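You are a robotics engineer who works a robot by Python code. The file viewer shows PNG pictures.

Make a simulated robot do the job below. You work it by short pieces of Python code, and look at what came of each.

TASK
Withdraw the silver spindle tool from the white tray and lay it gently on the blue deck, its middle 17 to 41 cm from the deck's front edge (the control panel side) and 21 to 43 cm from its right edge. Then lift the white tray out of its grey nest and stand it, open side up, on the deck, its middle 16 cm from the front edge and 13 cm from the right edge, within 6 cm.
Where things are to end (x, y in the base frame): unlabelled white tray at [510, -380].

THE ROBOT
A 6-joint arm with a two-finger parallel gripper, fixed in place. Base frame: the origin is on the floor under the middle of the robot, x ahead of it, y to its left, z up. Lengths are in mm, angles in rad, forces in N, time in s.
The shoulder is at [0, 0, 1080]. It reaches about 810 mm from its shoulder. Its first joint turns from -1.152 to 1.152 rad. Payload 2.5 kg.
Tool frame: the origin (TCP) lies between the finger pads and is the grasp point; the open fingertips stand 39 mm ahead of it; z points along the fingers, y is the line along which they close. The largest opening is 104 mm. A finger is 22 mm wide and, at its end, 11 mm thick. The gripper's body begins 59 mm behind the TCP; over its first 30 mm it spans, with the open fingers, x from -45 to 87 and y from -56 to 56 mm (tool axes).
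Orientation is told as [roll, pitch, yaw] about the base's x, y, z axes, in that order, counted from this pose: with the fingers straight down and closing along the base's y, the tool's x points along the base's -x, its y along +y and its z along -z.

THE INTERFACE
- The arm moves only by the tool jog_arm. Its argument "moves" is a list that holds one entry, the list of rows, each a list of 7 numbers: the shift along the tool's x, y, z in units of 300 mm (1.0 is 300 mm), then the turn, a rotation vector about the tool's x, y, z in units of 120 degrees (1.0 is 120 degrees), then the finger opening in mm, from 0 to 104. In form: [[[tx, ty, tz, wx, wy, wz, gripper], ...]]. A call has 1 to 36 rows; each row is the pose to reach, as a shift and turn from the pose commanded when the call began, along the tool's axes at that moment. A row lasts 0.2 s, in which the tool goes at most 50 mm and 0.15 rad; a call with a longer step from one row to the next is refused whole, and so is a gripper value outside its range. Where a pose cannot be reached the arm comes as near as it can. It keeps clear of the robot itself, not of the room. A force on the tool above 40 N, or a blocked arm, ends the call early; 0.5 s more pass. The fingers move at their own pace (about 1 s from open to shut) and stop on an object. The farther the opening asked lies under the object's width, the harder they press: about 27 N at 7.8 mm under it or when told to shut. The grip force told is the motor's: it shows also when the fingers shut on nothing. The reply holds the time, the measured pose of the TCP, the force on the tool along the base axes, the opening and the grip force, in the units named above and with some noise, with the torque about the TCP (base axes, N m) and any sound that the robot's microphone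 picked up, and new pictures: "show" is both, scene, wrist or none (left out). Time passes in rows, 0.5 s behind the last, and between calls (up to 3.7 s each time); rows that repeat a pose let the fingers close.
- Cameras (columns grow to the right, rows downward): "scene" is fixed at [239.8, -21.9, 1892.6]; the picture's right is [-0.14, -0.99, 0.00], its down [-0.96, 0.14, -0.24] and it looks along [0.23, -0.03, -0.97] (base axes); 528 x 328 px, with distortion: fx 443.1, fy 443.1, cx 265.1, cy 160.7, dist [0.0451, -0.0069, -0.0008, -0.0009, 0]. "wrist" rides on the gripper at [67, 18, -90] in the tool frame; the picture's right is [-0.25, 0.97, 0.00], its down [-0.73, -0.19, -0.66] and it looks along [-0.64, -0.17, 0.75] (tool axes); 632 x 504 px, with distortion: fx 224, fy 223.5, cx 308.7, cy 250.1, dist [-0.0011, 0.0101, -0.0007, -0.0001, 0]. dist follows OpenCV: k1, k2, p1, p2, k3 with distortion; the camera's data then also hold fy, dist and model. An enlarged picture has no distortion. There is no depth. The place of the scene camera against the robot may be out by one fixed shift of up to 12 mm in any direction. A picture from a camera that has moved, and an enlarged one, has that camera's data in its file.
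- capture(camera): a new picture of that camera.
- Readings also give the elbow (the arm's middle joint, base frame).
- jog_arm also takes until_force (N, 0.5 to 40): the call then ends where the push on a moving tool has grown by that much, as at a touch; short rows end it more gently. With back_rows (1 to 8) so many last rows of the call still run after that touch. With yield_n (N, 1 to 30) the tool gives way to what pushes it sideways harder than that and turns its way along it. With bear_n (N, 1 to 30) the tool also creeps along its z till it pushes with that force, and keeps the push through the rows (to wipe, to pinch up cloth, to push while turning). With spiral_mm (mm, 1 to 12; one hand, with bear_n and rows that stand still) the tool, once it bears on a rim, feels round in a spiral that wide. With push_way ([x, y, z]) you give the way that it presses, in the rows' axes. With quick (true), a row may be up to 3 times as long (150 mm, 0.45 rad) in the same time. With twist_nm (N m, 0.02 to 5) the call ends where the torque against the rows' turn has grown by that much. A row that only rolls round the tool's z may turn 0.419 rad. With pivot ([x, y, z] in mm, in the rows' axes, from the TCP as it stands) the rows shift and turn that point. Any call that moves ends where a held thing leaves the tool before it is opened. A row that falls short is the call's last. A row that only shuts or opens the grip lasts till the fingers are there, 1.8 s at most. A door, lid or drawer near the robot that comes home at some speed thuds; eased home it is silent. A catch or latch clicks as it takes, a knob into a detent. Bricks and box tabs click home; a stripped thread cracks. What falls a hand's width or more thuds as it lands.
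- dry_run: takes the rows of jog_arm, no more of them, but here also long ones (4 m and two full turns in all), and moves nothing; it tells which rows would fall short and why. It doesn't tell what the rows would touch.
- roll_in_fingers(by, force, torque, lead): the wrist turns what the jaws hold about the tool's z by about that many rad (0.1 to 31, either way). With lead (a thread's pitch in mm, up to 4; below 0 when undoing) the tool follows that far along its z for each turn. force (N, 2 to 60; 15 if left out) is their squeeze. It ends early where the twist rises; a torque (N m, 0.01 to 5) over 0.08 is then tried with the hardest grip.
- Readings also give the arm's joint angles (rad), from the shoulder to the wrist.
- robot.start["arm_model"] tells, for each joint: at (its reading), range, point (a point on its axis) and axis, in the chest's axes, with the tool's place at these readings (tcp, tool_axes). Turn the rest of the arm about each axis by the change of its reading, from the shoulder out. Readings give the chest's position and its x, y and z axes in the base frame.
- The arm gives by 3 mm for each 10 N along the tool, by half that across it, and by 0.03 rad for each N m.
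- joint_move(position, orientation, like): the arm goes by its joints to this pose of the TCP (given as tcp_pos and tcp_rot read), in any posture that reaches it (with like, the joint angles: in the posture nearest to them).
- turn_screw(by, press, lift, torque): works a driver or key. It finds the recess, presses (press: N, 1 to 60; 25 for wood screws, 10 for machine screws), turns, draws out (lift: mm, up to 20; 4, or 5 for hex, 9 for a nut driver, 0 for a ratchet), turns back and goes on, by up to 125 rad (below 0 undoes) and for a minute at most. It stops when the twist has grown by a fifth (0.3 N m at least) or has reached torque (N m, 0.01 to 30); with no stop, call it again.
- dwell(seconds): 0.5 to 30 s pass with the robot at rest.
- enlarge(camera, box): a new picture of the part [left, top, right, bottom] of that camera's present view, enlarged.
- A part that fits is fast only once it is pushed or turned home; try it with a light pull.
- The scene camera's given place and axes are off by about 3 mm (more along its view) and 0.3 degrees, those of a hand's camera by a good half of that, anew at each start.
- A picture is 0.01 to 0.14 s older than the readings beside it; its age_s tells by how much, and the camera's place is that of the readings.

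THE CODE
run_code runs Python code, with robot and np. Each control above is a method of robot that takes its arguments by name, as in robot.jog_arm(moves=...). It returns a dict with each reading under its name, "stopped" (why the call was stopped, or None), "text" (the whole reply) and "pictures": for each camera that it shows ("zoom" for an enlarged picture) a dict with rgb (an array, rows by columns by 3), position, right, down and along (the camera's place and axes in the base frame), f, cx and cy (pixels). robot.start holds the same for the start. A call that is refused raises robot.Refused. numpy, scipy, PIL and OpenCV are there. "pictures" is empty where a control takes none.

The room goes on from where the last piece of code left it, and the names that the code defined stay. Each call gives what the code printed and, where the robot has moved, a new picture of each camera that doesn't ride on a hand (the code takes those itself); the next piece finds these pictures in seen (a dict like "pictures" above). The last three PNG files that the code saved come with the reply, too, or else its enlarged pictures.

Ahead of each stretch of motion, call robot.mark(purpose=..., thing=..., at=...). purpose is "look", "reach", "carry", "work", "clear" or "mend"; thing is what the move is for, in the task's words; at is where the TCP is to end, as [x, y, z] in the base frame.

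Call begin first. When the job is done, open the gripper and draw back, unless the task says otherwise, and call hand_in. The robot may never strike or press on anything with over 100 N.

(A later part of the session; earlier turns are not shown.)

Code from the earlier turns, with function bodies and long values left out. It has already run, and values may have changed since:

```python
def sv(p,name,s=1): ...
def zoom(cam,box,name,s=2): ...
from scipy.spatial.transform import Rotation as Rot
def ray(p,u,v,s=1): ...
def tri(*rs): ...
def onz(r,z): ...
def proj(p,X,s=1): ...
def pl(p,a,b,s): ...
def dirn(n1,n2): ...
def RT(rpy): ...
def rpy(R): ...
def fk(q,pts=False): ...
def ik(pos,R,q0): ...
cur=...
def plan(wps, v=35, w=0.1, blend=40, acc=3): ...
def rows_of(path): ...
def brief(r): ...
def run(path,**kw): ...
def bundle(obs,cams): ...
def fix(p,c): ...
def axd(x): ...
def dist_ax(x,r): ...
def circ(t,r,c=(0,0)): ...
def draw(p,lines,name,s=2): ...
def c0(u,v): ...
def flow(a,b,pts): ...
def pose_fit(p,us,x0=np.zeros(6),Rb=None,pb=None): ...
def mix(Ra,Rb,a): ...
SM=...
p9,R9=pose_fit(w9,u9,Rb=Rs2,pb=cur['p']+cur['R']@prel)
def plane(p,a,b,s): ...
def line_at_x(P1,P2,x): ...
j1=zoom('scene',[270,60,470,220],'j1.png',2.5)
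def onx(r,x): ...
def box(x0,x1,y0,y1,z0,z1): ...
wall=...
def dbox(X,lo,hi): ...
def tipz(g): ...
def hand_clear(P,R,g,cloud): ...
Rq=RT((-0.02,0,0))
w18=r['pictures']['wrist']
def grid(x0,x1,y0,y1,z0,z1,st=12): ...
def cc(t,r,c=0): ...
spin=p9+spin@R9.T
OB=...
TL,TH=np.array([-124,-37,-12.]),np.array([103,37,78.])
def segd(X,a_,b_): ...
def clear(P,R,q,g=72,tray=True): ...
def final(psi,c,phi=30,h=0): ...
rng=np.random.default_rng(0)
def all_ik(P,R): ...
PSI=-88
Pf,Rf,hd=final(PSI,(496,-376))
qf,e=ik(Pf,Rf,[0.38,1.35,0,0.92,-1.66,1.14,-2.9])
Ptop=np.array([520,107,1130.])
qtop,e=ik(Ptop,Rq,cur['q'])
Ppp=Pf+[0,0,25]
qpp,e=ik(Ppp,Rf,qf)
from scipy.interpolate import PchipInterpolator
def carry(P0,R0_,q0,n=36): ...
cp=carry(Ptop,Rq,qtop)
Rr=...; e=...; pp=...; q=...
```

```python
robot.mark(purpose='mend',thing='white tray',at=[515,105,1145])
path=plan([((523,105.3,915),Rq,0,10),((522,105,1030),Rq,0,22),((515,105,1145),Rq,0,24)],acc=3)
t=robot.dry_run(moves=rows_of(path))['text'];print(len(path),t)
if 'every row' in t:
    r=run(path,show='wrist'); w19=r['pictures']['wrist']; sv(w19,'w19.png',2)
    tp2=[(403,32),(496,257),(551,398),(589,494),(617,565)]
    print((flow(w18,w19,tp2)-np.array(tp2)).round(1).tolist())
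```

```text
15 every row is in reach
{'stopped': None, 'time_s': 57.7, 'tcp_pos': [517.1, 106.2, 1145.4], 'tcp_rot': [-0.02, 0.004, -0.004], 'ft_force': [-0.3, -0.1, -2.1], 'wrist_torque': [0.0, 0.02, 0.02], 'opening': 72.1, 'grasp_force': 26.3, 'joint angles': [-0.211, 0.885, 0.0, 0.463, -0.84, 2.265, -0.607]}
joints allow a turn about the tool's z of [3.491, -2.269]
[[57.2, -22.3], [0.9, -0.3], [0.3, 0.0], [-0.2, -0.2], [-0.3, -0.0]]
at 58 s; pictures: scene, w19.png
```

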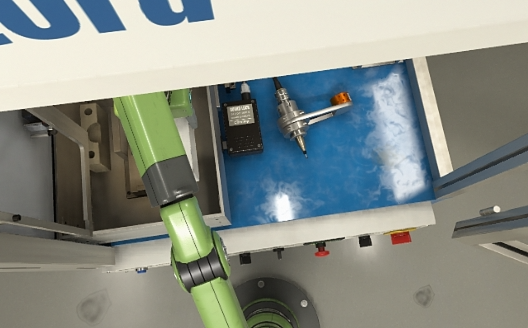

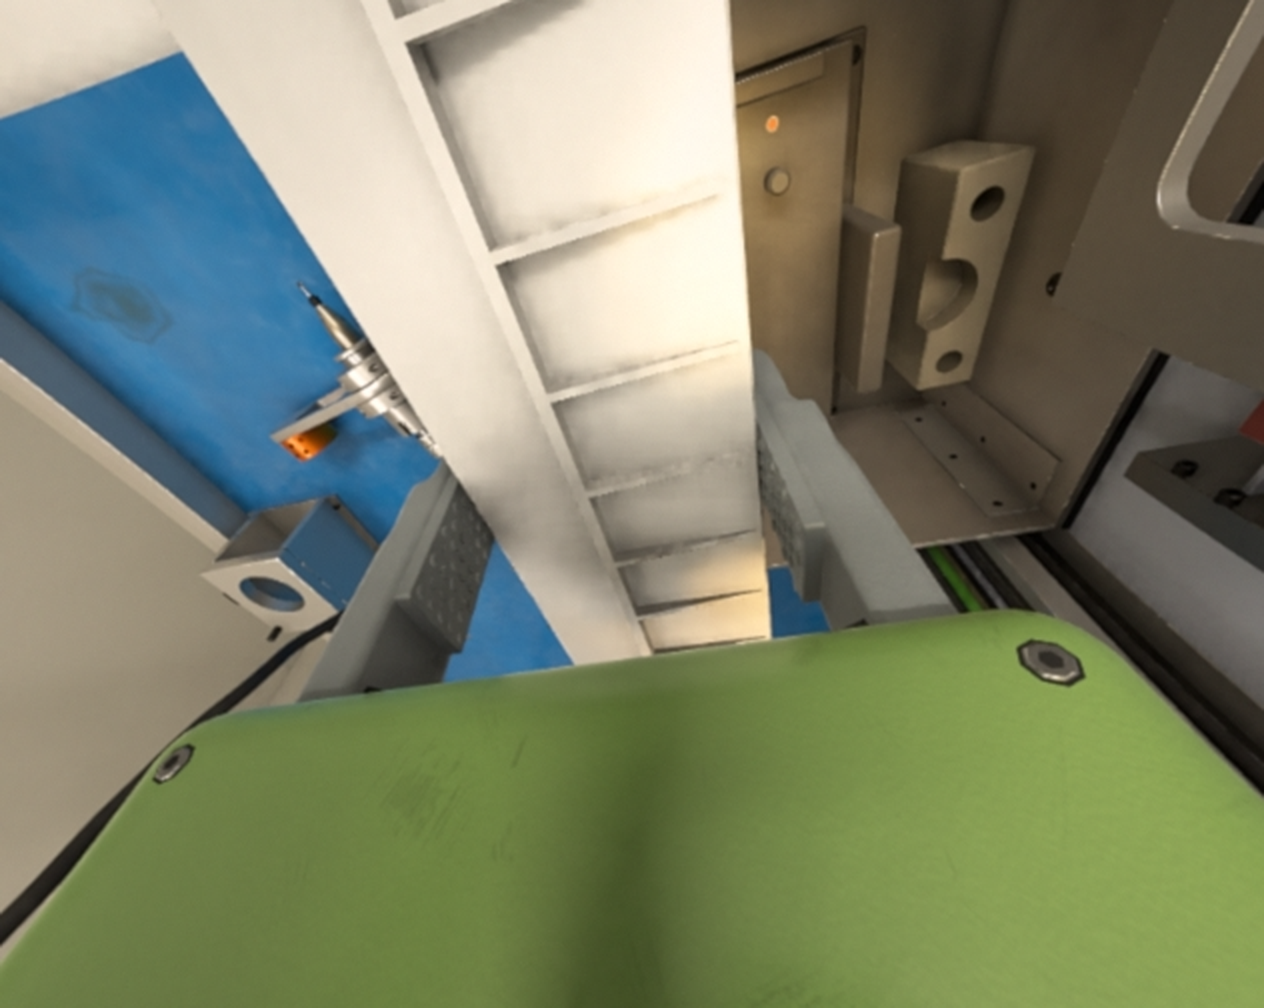

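```python
cur['p']=np.array([516.2,106,1145.3])
Pf,Rf,hd=final(PSI,(497,-375));Ppp=Pf+[0,0,22];qpp,e=ik(Ppp,Rf,qf)
def carry(P0,R0_,q0,n=36):
    sp=PchipInterpolator([0,0.22,0.5,0.75,0.9,1],np.array([P0,[505,-70,1155],[490,-225,1100],[498,-322,1015],[Ppp[0],Ppp[1]+7,945],Ppp]))
    v=np.minimum(1,np.minimum((np.arange(n)+.5)/4,(n-np.arange(n)-.5)/5));S=np.cumsum(v)/v.sum()
    dq=Rot.from_matrix(fk(q0)[1].T@R0_).as_matrix();out=[]
    us=np.linspace(0,1,101);Rs=[fk(q0+(qpp-q0)*u)[1] for u in us]
    arc=np.r_[0,np.cumsum([Rot.from_matrix(Rs[i+1]@Rs[i].T).magnitude() for i in range(100)])]
    k=np.arange(n)+.5;w=np.clip(np.minimum(k/4,(n-2-k)/4),0,1);U=np.interp(np.cumsum(w)/w.sum(),arc/arc[-1],us)
    for s_,u in zip(S,U):
        R=fk(q0+(qpp-q0)*u)[1]@mix(dq,np.eye(3),min(u,1));out.append((sp(s_),Rot.from_matrix(R).as_matrix(),0))
    out[-1]=(Ppp,Rf,0);return out
q0,e=ik(cur['p'],cur['R'],cur['q']);cp=carry(cur['p'],cur['R'],q0);q=q0;mins=[];es=[]
for P,R,g in cp:
    q,e=ik(P,R,q);c=clear(P,R,q);mins.append(min(c.values()));es.append(e)
print(mins,max(es))
t=robot.dry_run(moves=rows_of(cp))['text'];print(t)
if 'every row' in t and min(mins)>10:
    robot.mark(purpose='carry',thing='white tray',at=[float(round(v)) for v in Pf])
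    r=run(cp,show='wrist'); w20=r['pictures']['wrist']; sv(w20,'w20.png',2)
    j2=zoom('scene',[280,70,470,215],'j2.png',2.5)
```

```text
[64, 64, 66, 65, 59, 49, 42, 44, 54, 69, 81, 91, 99, 107, 115, 106, 101, 101, 106, 105, 93, 81, 71, 62, 55, 48, 43, 39, 35, 35, 25, 18, 14, 13, 12, 12] 2.2528074901922393e-11
would fall short: row 33 (row 33: joint 6 at its end (1 is at the shoulder); short by 12.0 mm and 5.515 rad; another posture of the arm reaches the last pose)
at 58 s; pictures: scene
```

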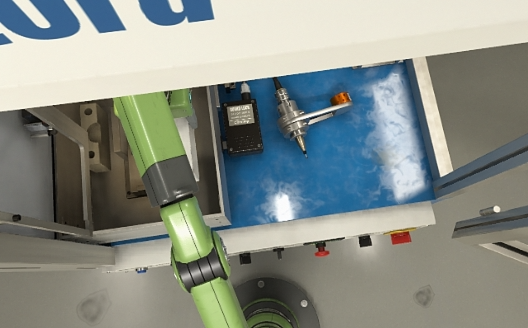

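```python
def rows_of(path):
    rows=[];prev=np.zeros(3)
    for p,R,g in path:
        v=Rot.from_matrix(cur['R'].T@R).as_rotvec();n=np.linalg.norm(v)
        if n>1:
            v2=v*(n-2*np.pi)/n
            if np.linalg.norm(v2-prev)<np.linalg.norm(v-prev):v=v2
        prev=v
        rows.append([*(cur['R'].T@(p-cur['p'])/300),*(v/np.radians(120)),float(np.clip(g,0,104))])
    return [[[float(x) for x in r_] for r_ in rows]]
print(np.round(rows_of(cp)[0][-7:],3))
t=robot.dry_run(moves=rows_of(cp))['text'];print(t)
if 'every row' in t:
    robot.mark(purpose='carry',thing='white tray',at=[float(round(v)) for v in Pf])
    r=run(cp,show='wrist'); w20=r['pictures']['wrist']; sv(w20,'w20.png',2)
    j2=zoom('scene',[280,70,470,215],'j2.png',2.5)
```

```text
[[ 0.036 -1.539  0.68   0.076  0.694 -1.233  0.   ]
 [ 0.036 -1.55   0.734  0.05   0.716 -1.27   0.   ]
 [ 0.036 -1.558  0.786  0.03   0.732 -1.297  0.   ]
 [ 0.036 -1.562  0.828  0.018  0.741 -1.314  0.   ]
 [ 0.036 -1.563  0.858  0.013  0.744 -1.319  0.   ]
 [ 0.036 -1.563  0.876  0.013  0.744 -1.319  0.   ]
 [ 0.036 -1.563  0.883  0.013  0.744 -1.319  0.   ]]
every row is in reach
{'stopped': None, 'time_s': 65.2, 'tcp_pos': [505.6, -368.0, 889.7], 'tcp_rot': [1.045, -0.002, -3.109], 'ft_force': [0.6, -0.1, -2.7], 'wrist_torque': [0.06, -0.01, -0.01], 'opening': 72.1, 'grasp_force': 27.0, 'joint angles': [0.36, 1.232, 0.0, 1.11, -1.71, 1.107, -2.833]}
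joints allow a turn about the tool's z of [5.76, -0.175]
at 65 s; pictures: scene, w20.png, j2.png
```

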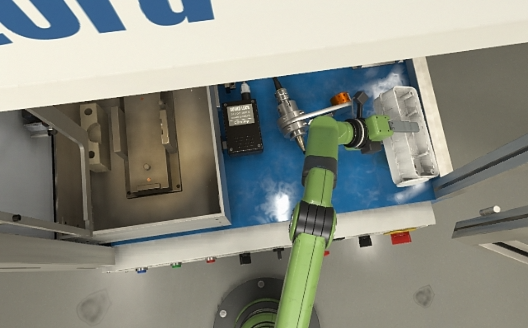

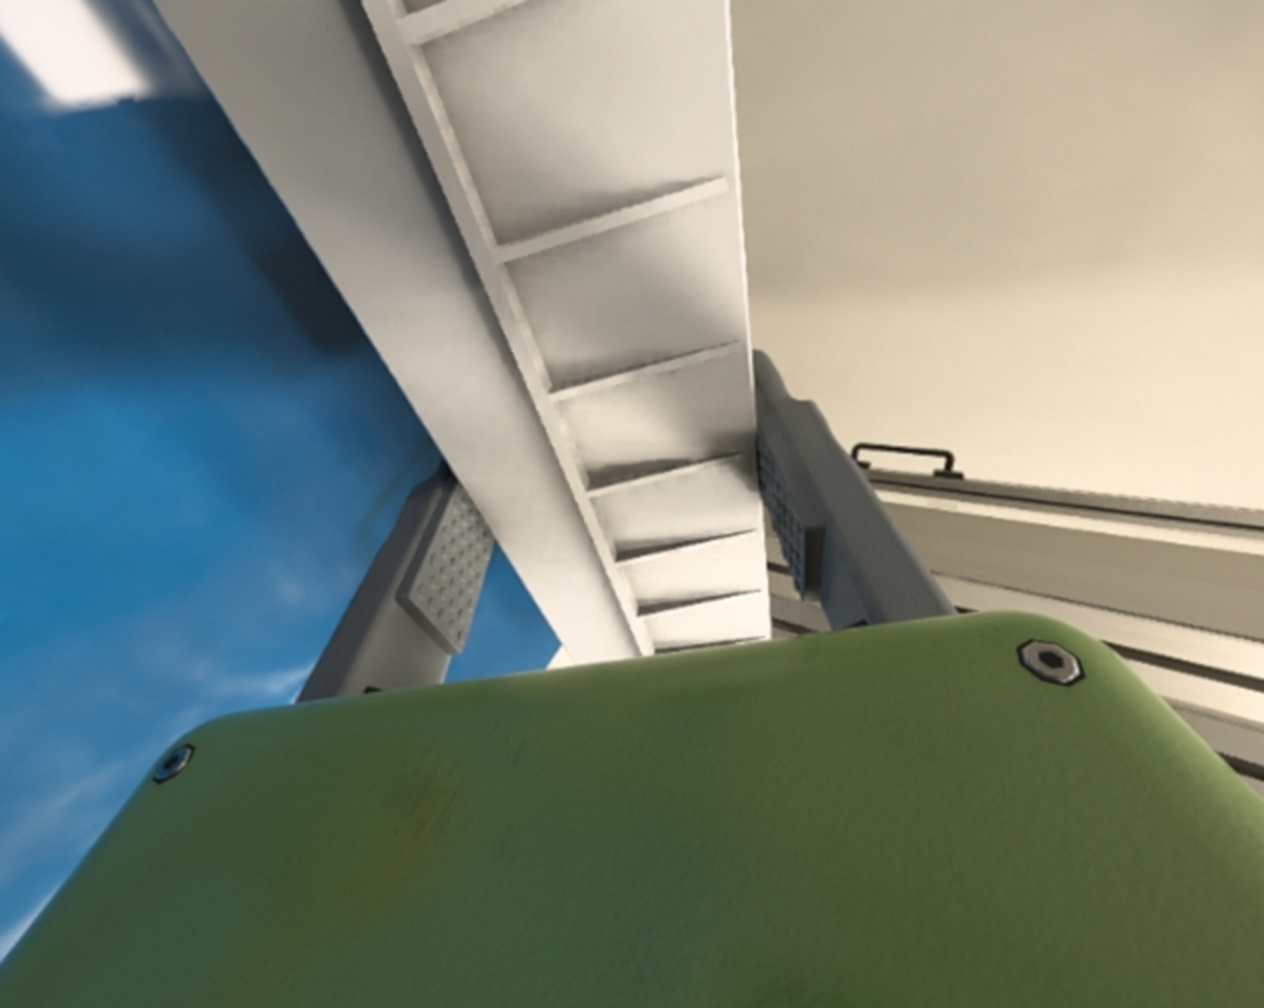

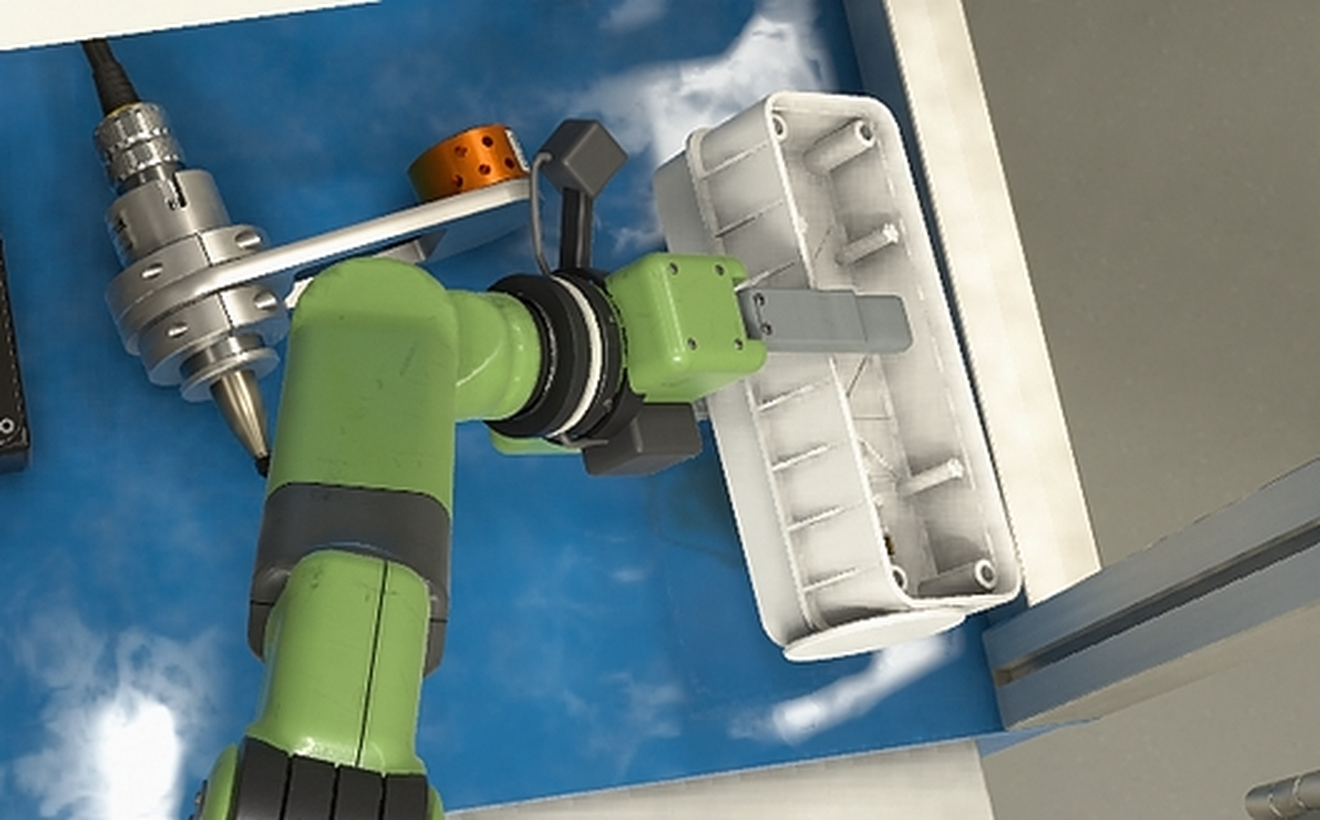

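```python
robot.mark(purpose='carry',thing='white tray',at=[float(round(v)) for v in Pf])
r=run(plan([(Pf-[0,0,5],Rf,0)],v=3,acc=1),until_force=3,show='wrist'); w21=r['pictures']['wrist']; sv(w21,'w21.png',2)
P,R=cur['p'],cur['R']
print('edge',(P+R@[-8.7,-36.3,73]).round(1),'lower tip outer',(P+R@[0,-46.5,33]).round(1),'open84',(P+R@[0,-52.5,35]).round(1))
j3=zoom('scene',[280,70,470,215],'j3.png',2.5)
draw(fix(j3,'s'),[P+np.array([[-120,y,-5],[102,y,-5],[102,y,73],[-120,y,73],[-120,y,-5]])@R.T for y in(-36.3,36.3)],'j3.png',2.5)
```

```text
{'stopped': "stopped in row 10: the force on the tool changed by as much as was asked; the commanded pose now lies on the row's line, as far along as the tool got", 'time_s': 67.8, 'tcp_pos': [504.9, -369.5, 867.7], 'tcp_rot': [1.048, -0.002, -3.108], 'ft_force': [-0.4, -0.2, -2.5], 'wrist_torque': [0.05, -0.09, -0.03], 'opening': 72.1, 'grasp_force': 26.5, 'joint angles': [0.361, 1.29, 0.0, 1.077, -1.73, 1.101, -2.798]}
joints allow a turn about the tool's z of [5.76, -0.175]
stopped in row 10 the force on the tool changed by as much as was asked; the commanded pose now lies on the row's line, as far along as the tool got
edge [ 497.6 -414.9  799.8] lower tip outer [ 505.  -374.9  810.9] open84 [ 504.9 -373.6  804.7]
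at 68 s; pictures: scene, w21.png, j3.png
```

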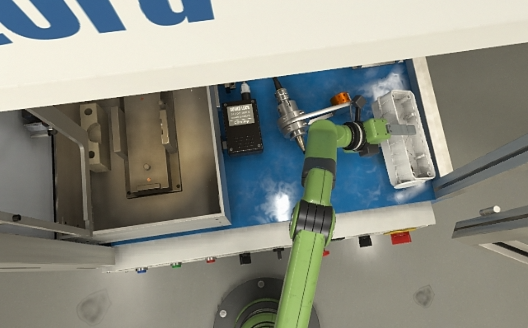

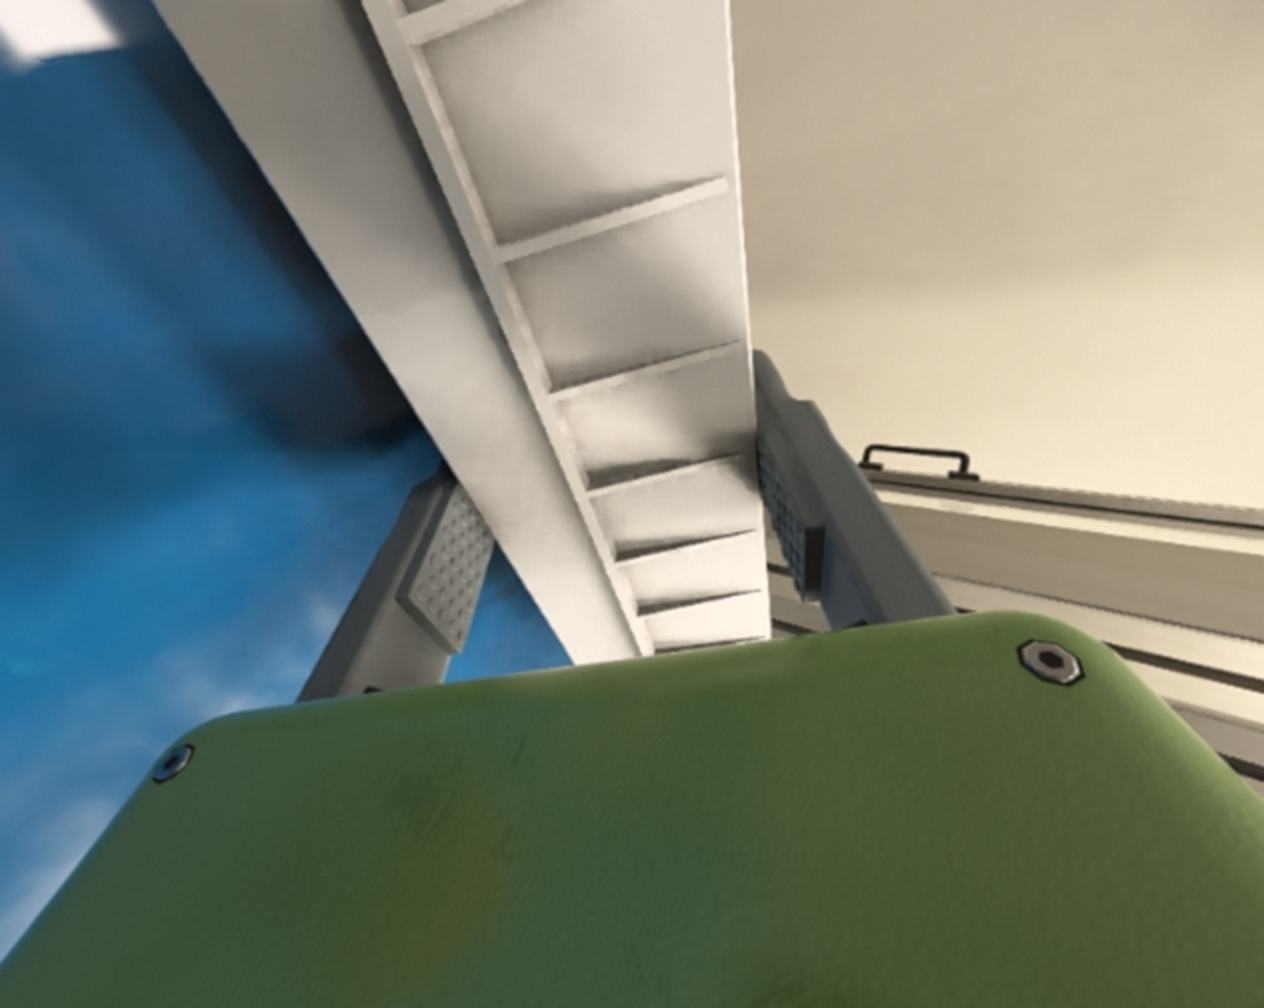

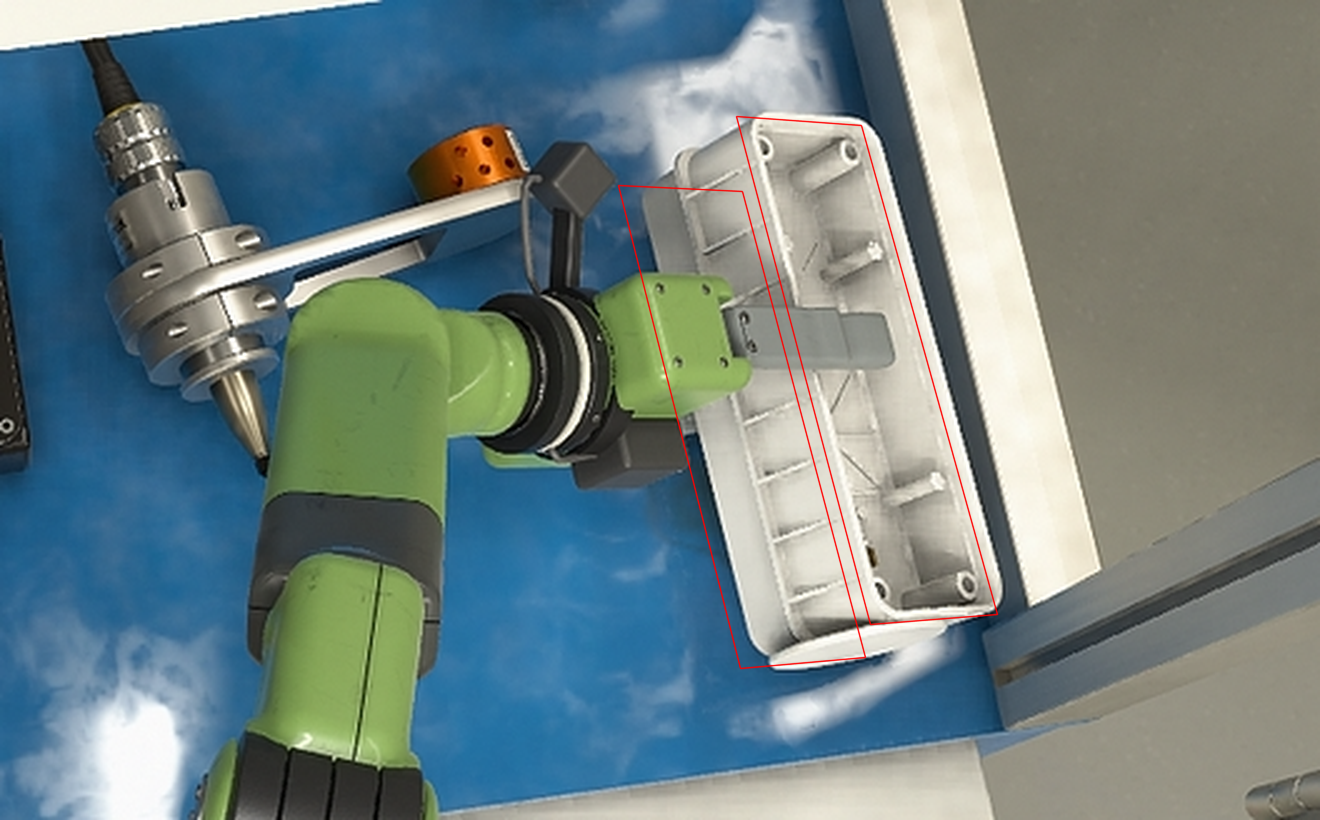

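```python
P,R=cur['p'].copy(),cur['R']
robot.mark(purpose='clear',thing='white tray',at=[float(round(v)) for v in P-hd*54])
r=run([(P,R,g) for g in (70,75,79,83)],show='wrist'); w22=r['pictures']['wrist']; sv(w22,'w22.png',2)
j4=zoom('scene',[280,70,470,215],'j4.png',2.5)
```

```text
{'stopped': None, 'time_s': 69.0, 'tcp_pos': [504.7, -369.4, 867.7], 'tcp_rot': [1.045, -0.006, -3.107], 'ft_force': [0.1, 0.2, 0.0], 'wrist_torque': [-0.04, 0.01, -0.02], 'opening': 82.9, 'grasp_force': 0.5, 'joint angles': [0.363, 1.29, 0.0, 1.075, -1.723, 1.1, -2.808]}
mean force [0.01, 0.09, -1.09]
joints allow a turn about the tool's z of [5.76, -0.175]
at 69 s; pictures: scene, w22.png, j4.png
```

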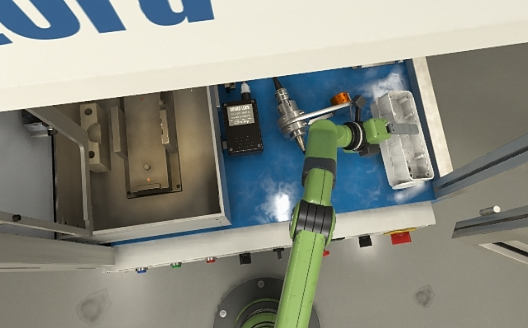

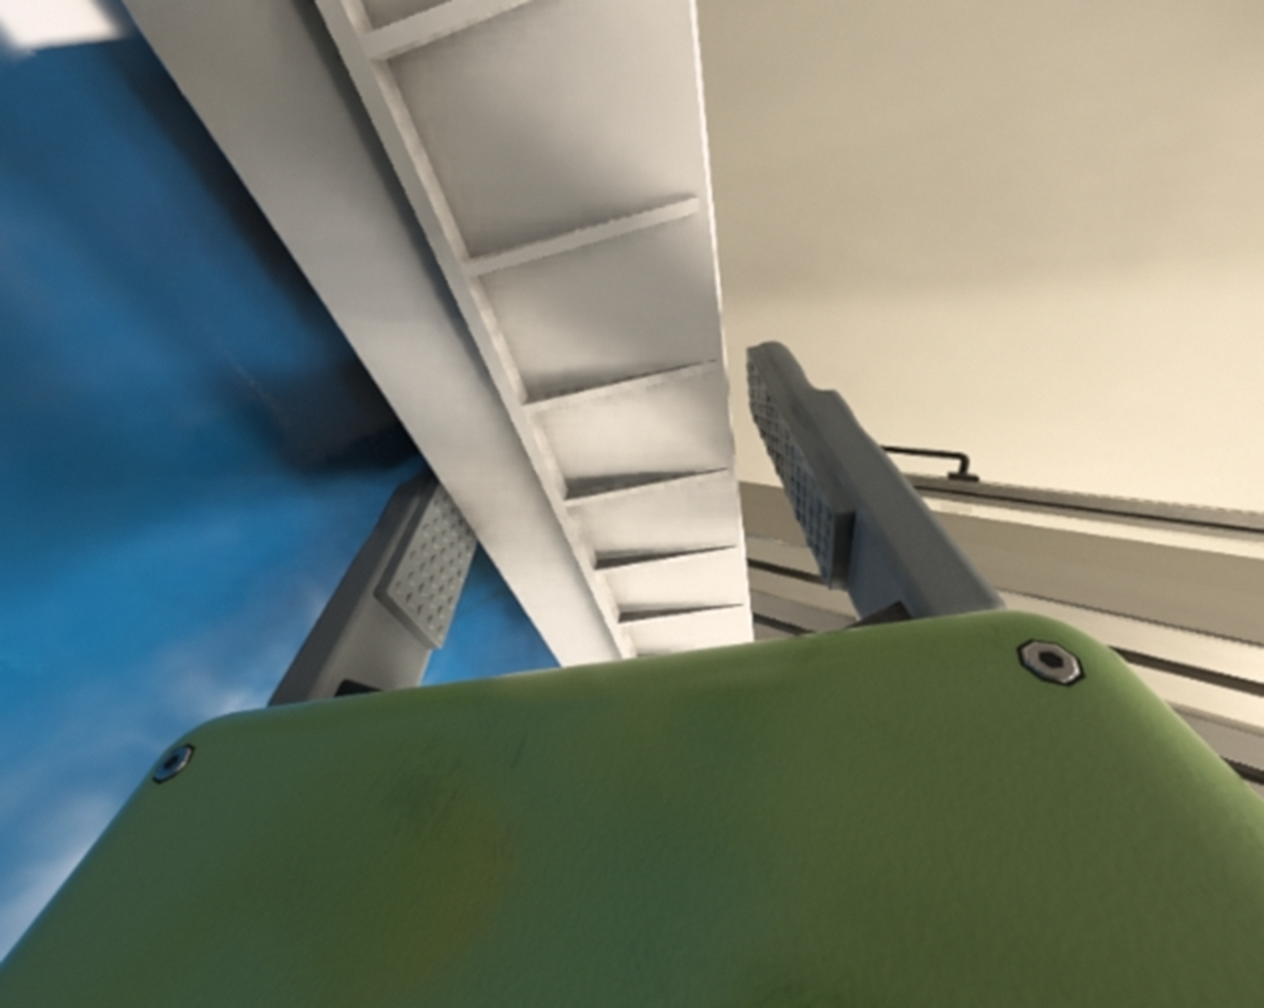

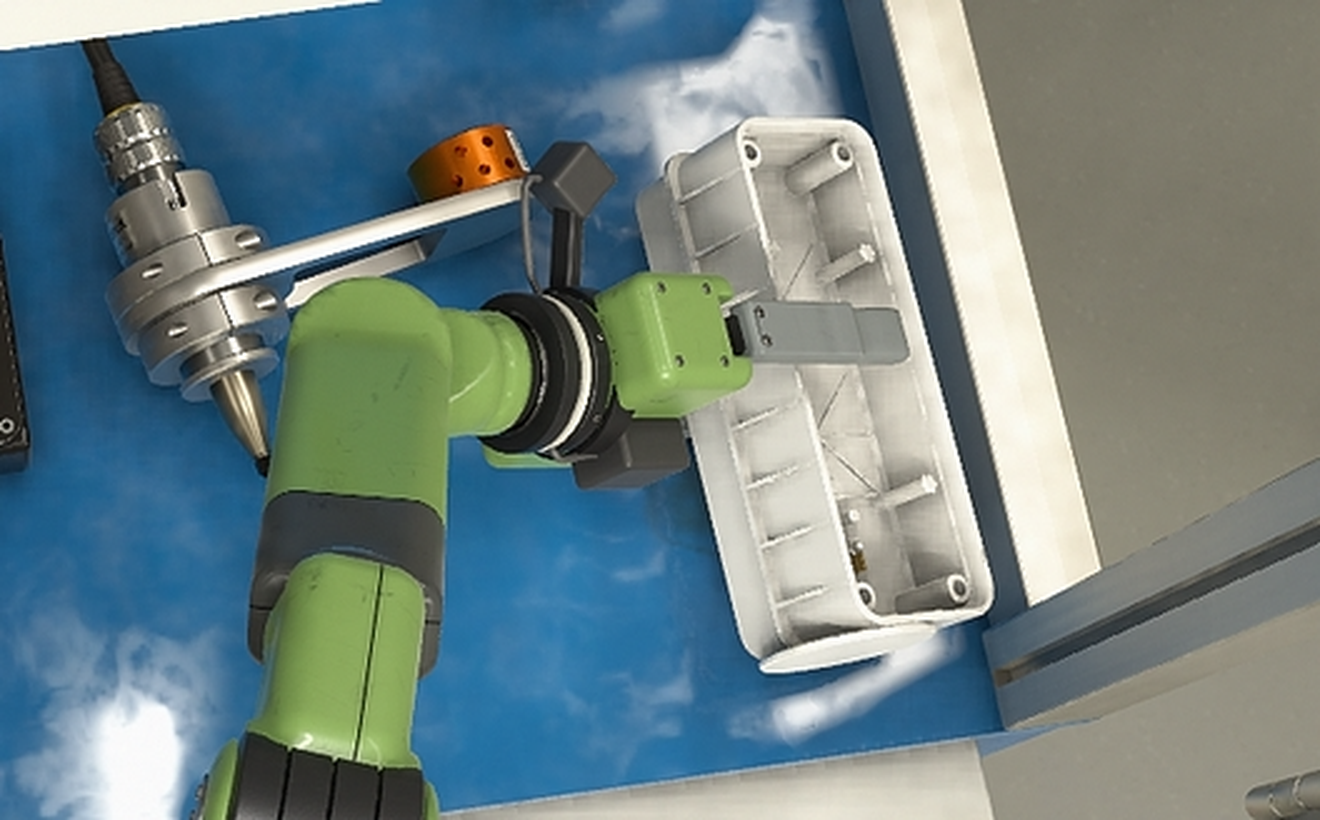

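```python
path=plan([(P-hd*20+[0,0,-1.5],R,83),(P-hd*52+[0,0,-1.5],R,83)],v=4.5,acc=2)
t=robot.dry_run(moves=rows_of(path))['text'];print(len(path),t)
if 'every row' in t:
    r=run(path,show='wrist'); w23=r['pictures']['wrist']; sv(w23,'w23.png',2)
j5=zoom('scene',[280,70,470,215],'j5.png',2.5)
```

```text
14 every row is in reach
{'stopped': None, 'time_s': 72.0, 'tcp_pos': [504.0, -317.4, 864.7], 'tcp_rot': [1.045, -0.006, -3.107], 'ft_force': [0.7, 0.1, -0.1], 'wrist_torque': [0.0, -0.01, 0.01], 'opening': 82.1, 'grasp_force': 0.2, 'joint angles': [0.269, 1.246, 0.0, 1.199, -1.735, 1.161, -2.719]}
joints allow a turn about the tool's z of [5.585, -0.175]
at 72 s; pictures: scene, w23.png, j5.png
```

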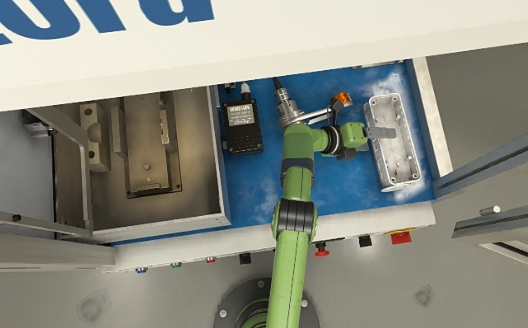

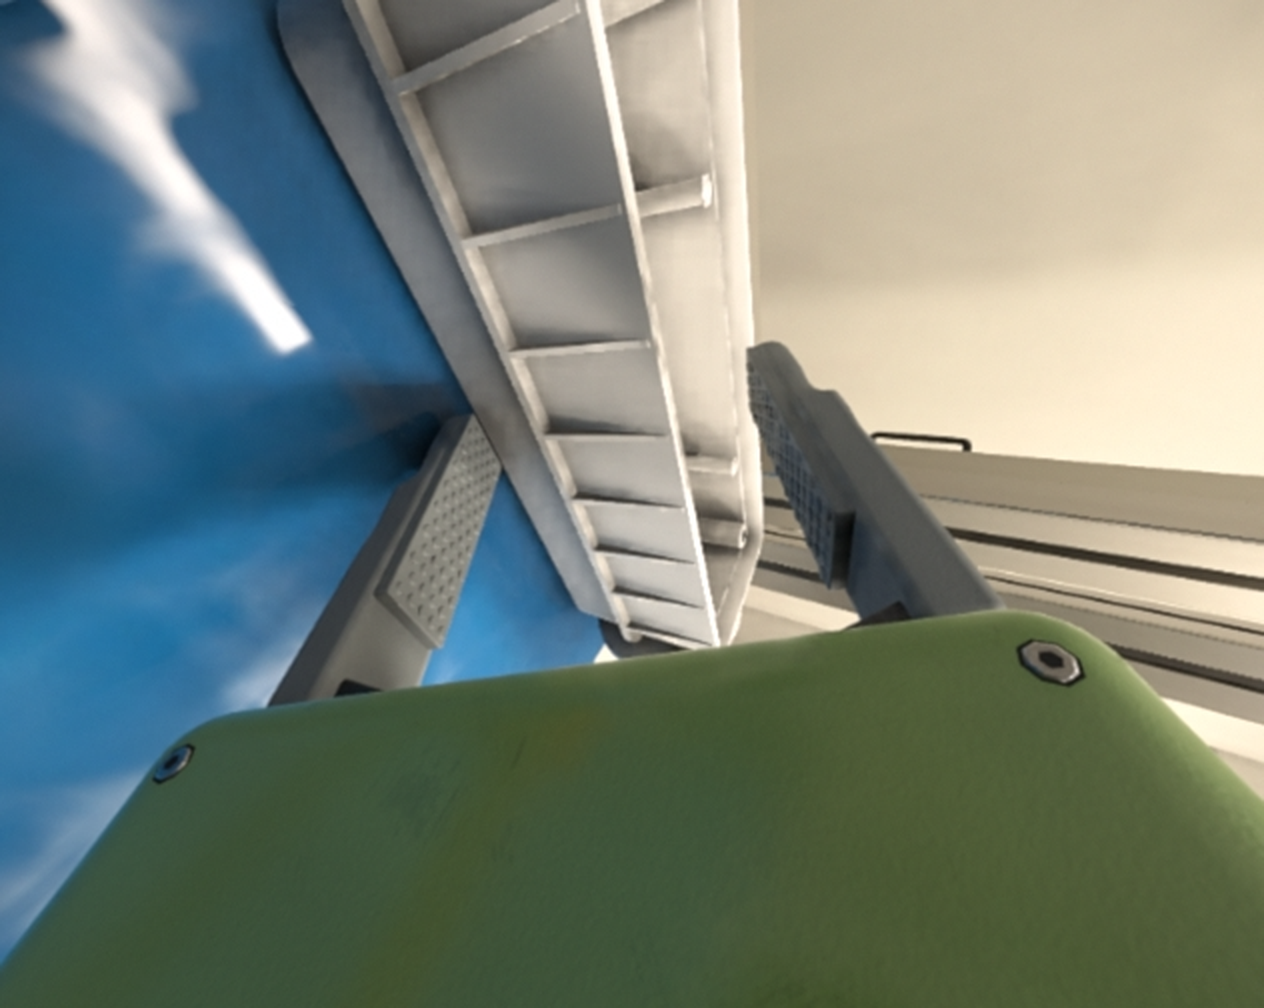

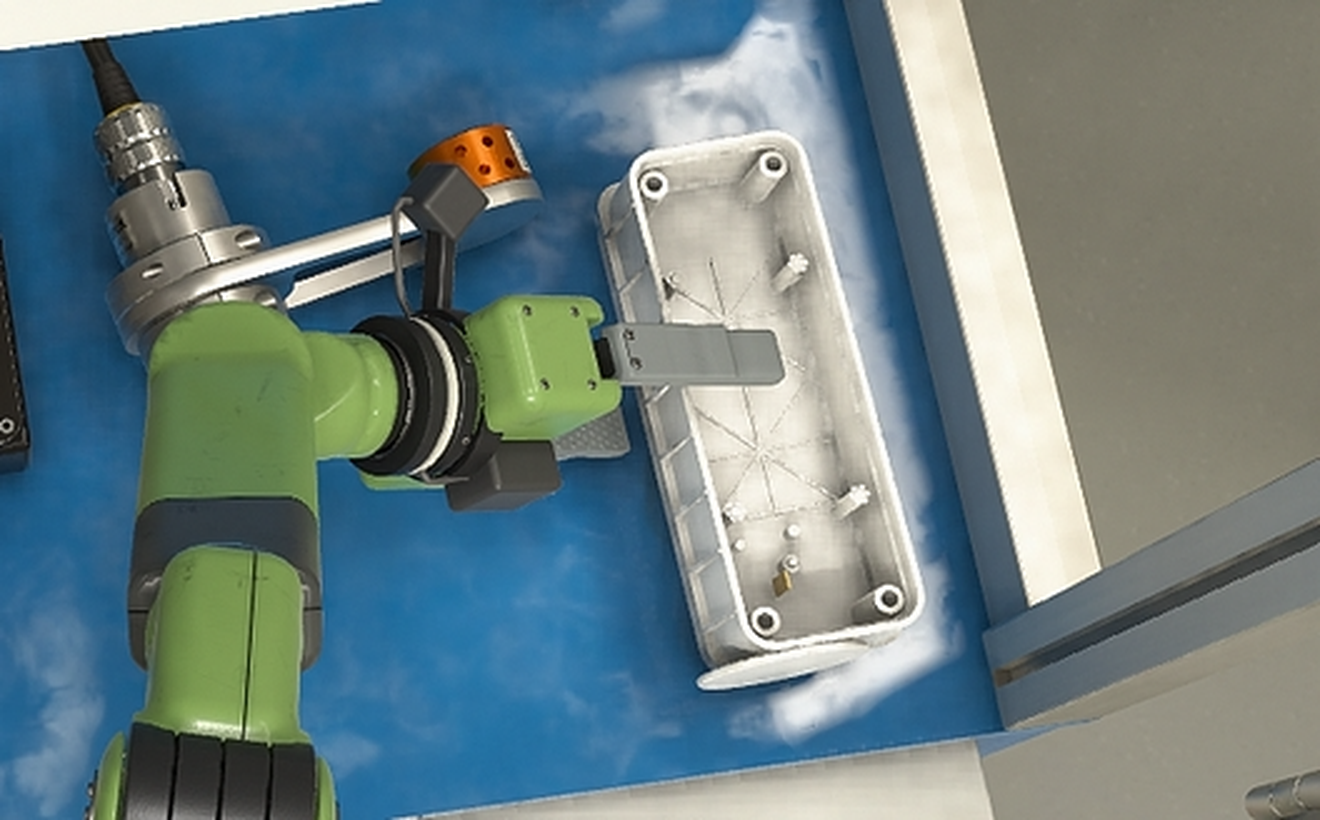

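```python
J5=fix(j5,'s');B=np.array([onz(ray(J5,*uv,2.5),868) for uv in [(654,185),(771,163),(765,621),(888,599)]]);print(B,'centre',B.mean(0))
cur['p']=np.array(r['tcp_pos']);P=cur['p'].copy();R=cur['R']
Re=cp[24][1]
path=plan([(P+[-2,16,20],R,83,12),(P+[-15,30,95],mix(R,Re,0.25),83,26),((440,-245,1080),Re,104)],v=32,w=0.09)
OB['tray']=grid(383,612,-425,-334,800,873,8)
q=cur['q']
for p_,R_,g in path:
    q,e=ik(p_,R_,q);c=clear(p_,R_,q,g,False);print(p_.round(),round(q[6],2),round(e,1),c['tray'],c['spin'],min(c.values()))
t=robot.dry_run(moves=rows_of(path))['text'];print(t)
if 'every row' in t and np.linalg.norm(B.mean(0)[:2]-[510,-380])<35:
    robot.mark(purpose='clear',thing='white tray',at=[440,-245,1080])
    r=run(path,show='wrist'); w24=r['pictures']['wrist']; sv(w24,'w24.png',2)
    j6=zoom('scene',[215,55,465,215],'j6.png',2.5)
    j7=zoom('scene',[60,80,450,290],'j7.png',2.5)
```

```text
[[ 593.4 -350.   868. ]
 [ 596.  -402.3  868. ]
 [ 398.1 -356.6  868. ]
 [ 399.8 -409.3  868. ]] centre [ 496.825 -379.55   868.   ]
[ 504. -316.  866.] -2.72 0.0 8 14 8
[ 503. -313.  871.] -2.72 0.0 10 18 10
[ 502. -307.  880.] -2.71 0.0 16 27 16
[ 500. -301.  896.] -2.7 0.0 22 39 22
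[ 497. -296.  916.] -2.68 0.0 28 53 28
[ 492. -291.  940.] -2.65 0.0 35 72 35
[ 486. -285.  962.] -2.61 0.0 50 93 50
[ 480. -280.  981.] -2.56 0.0 66 111 66
[ 473. -273. 1000.] -2.51 0.0 82 124 82
[ 465. -267. 1018.] -2.45 0.0 99 138 99
[ 458. -261. 1036.] -2.41 0.0 117 152 117
[ 451. -254. 1054.] -2.36 0.0 135 168 133
[ 445. -249. 1068.] -2.33 0.0 150 179 143
[ 441. -246. 1077.] -2.31 0.0 159 186 146
[ 440. -245. 1080.] -2.3 0.0 163 188 147
every row is in reach
{'stopped': None, 'time_s': 75.5, 'tcp_pos': [437.7, -244.5, 1079.3], 'tcp_rot': [0.863, 0.594, 2.639], 'ft_force': [-1.0, -0.9, -1.0], 'wrist_torque': [0.01, 0.0, 0.01], 'opening': 103.4, 'grasp_force': 0.1, 'joint angles': [0.152, 0.639, 0.0, 1.562, -1.532, 1.391, -2.297]}
joints allow a turn about the tool's z of [5.236, -0.698]
at 76 s; pictures: scene, w24.png, j6.png, j7.png
```

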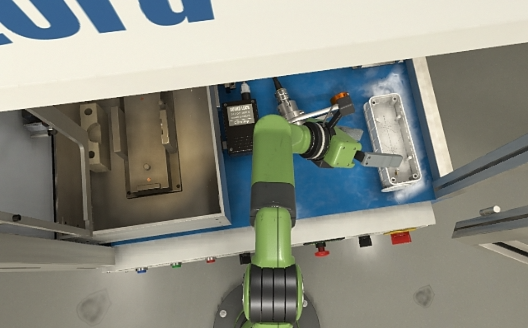

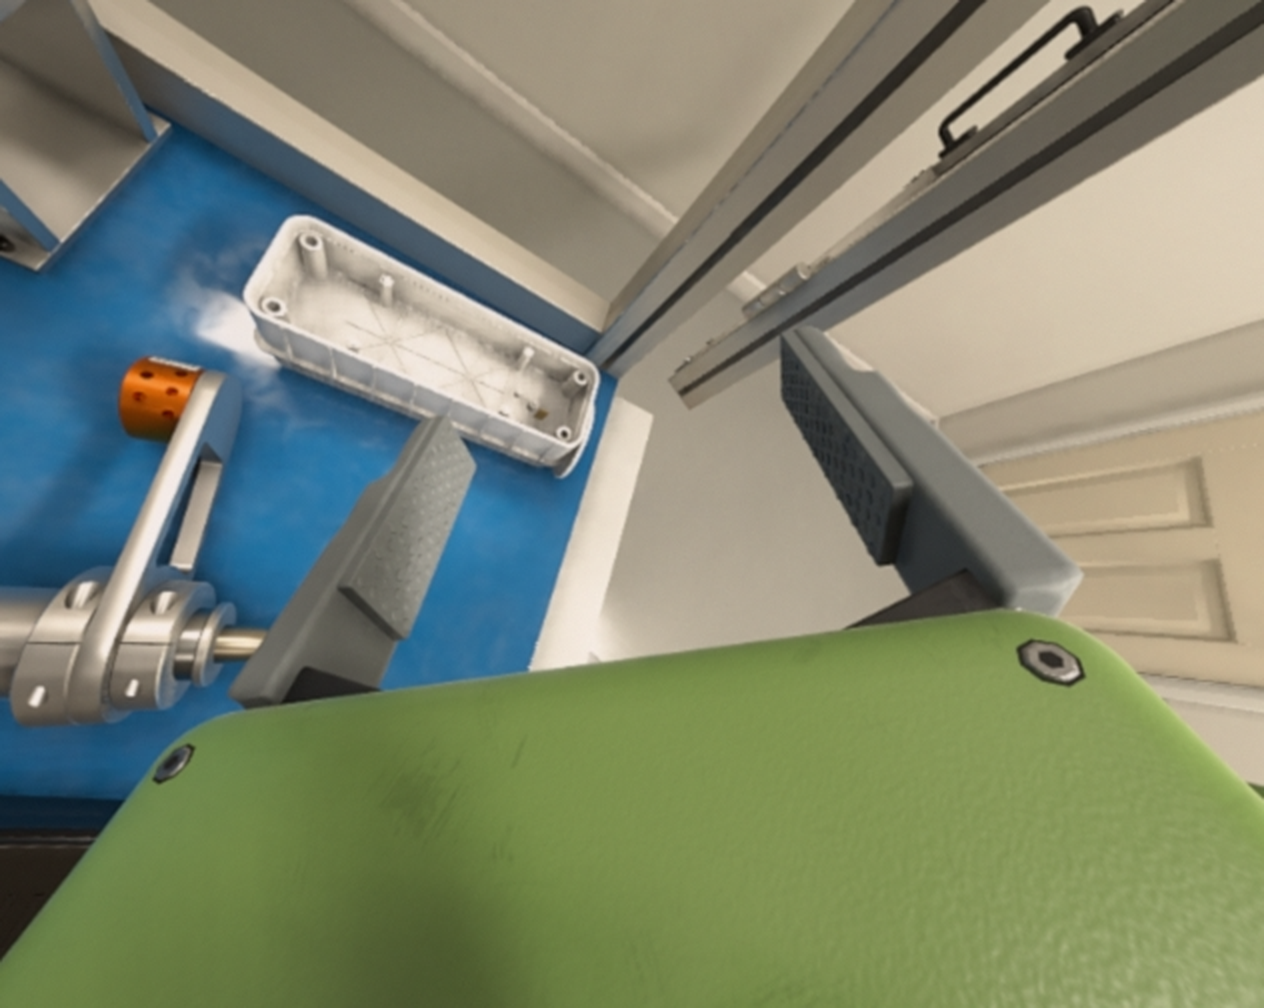

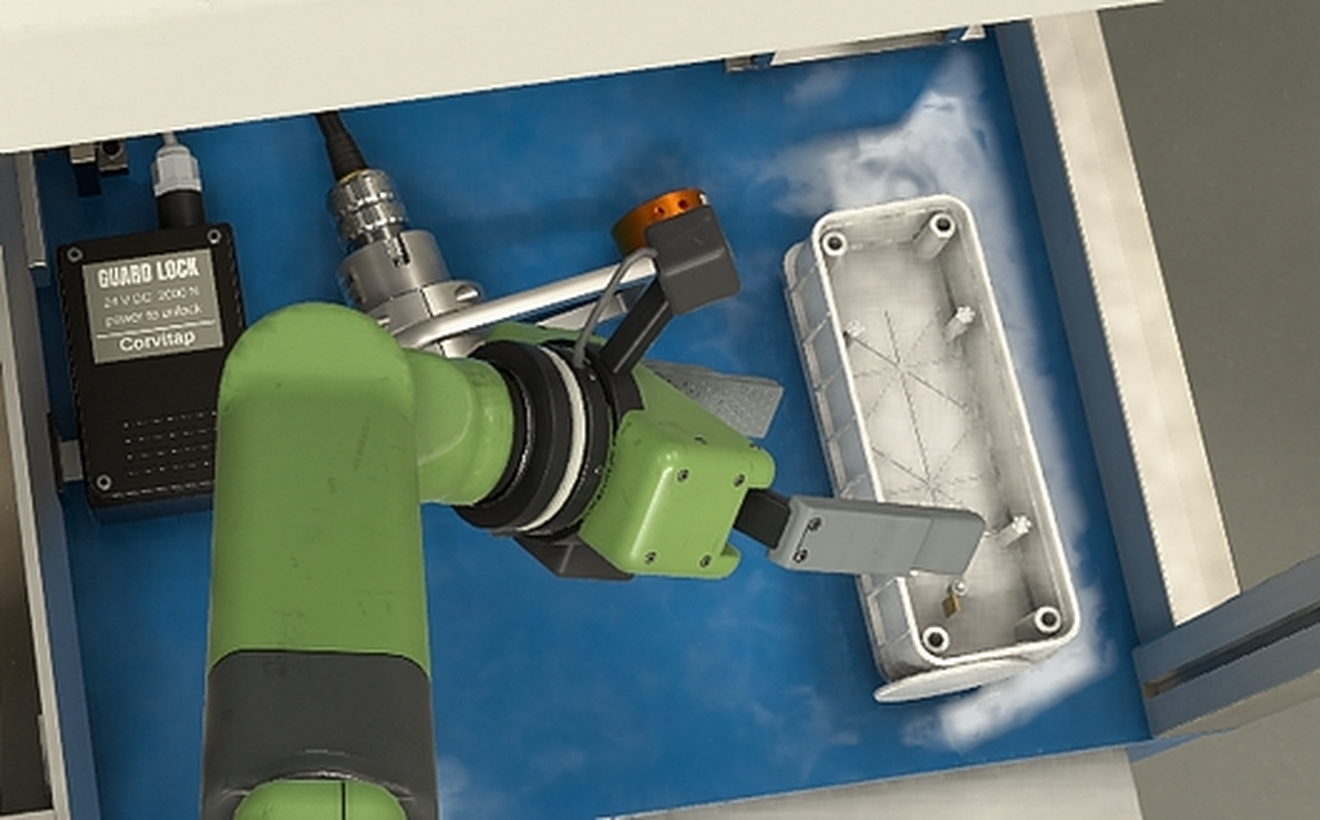

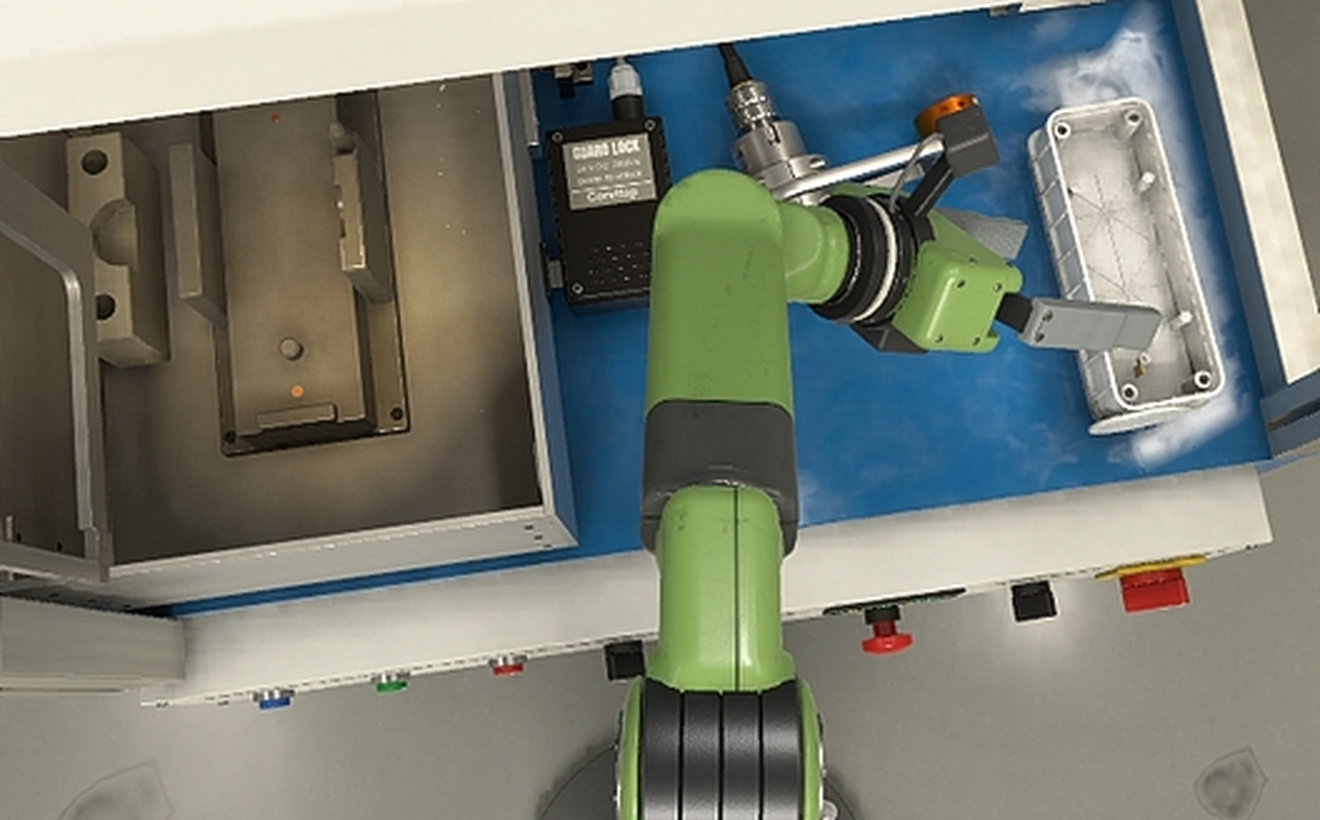

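Request:
hand_in()

```text
Handed in.
```

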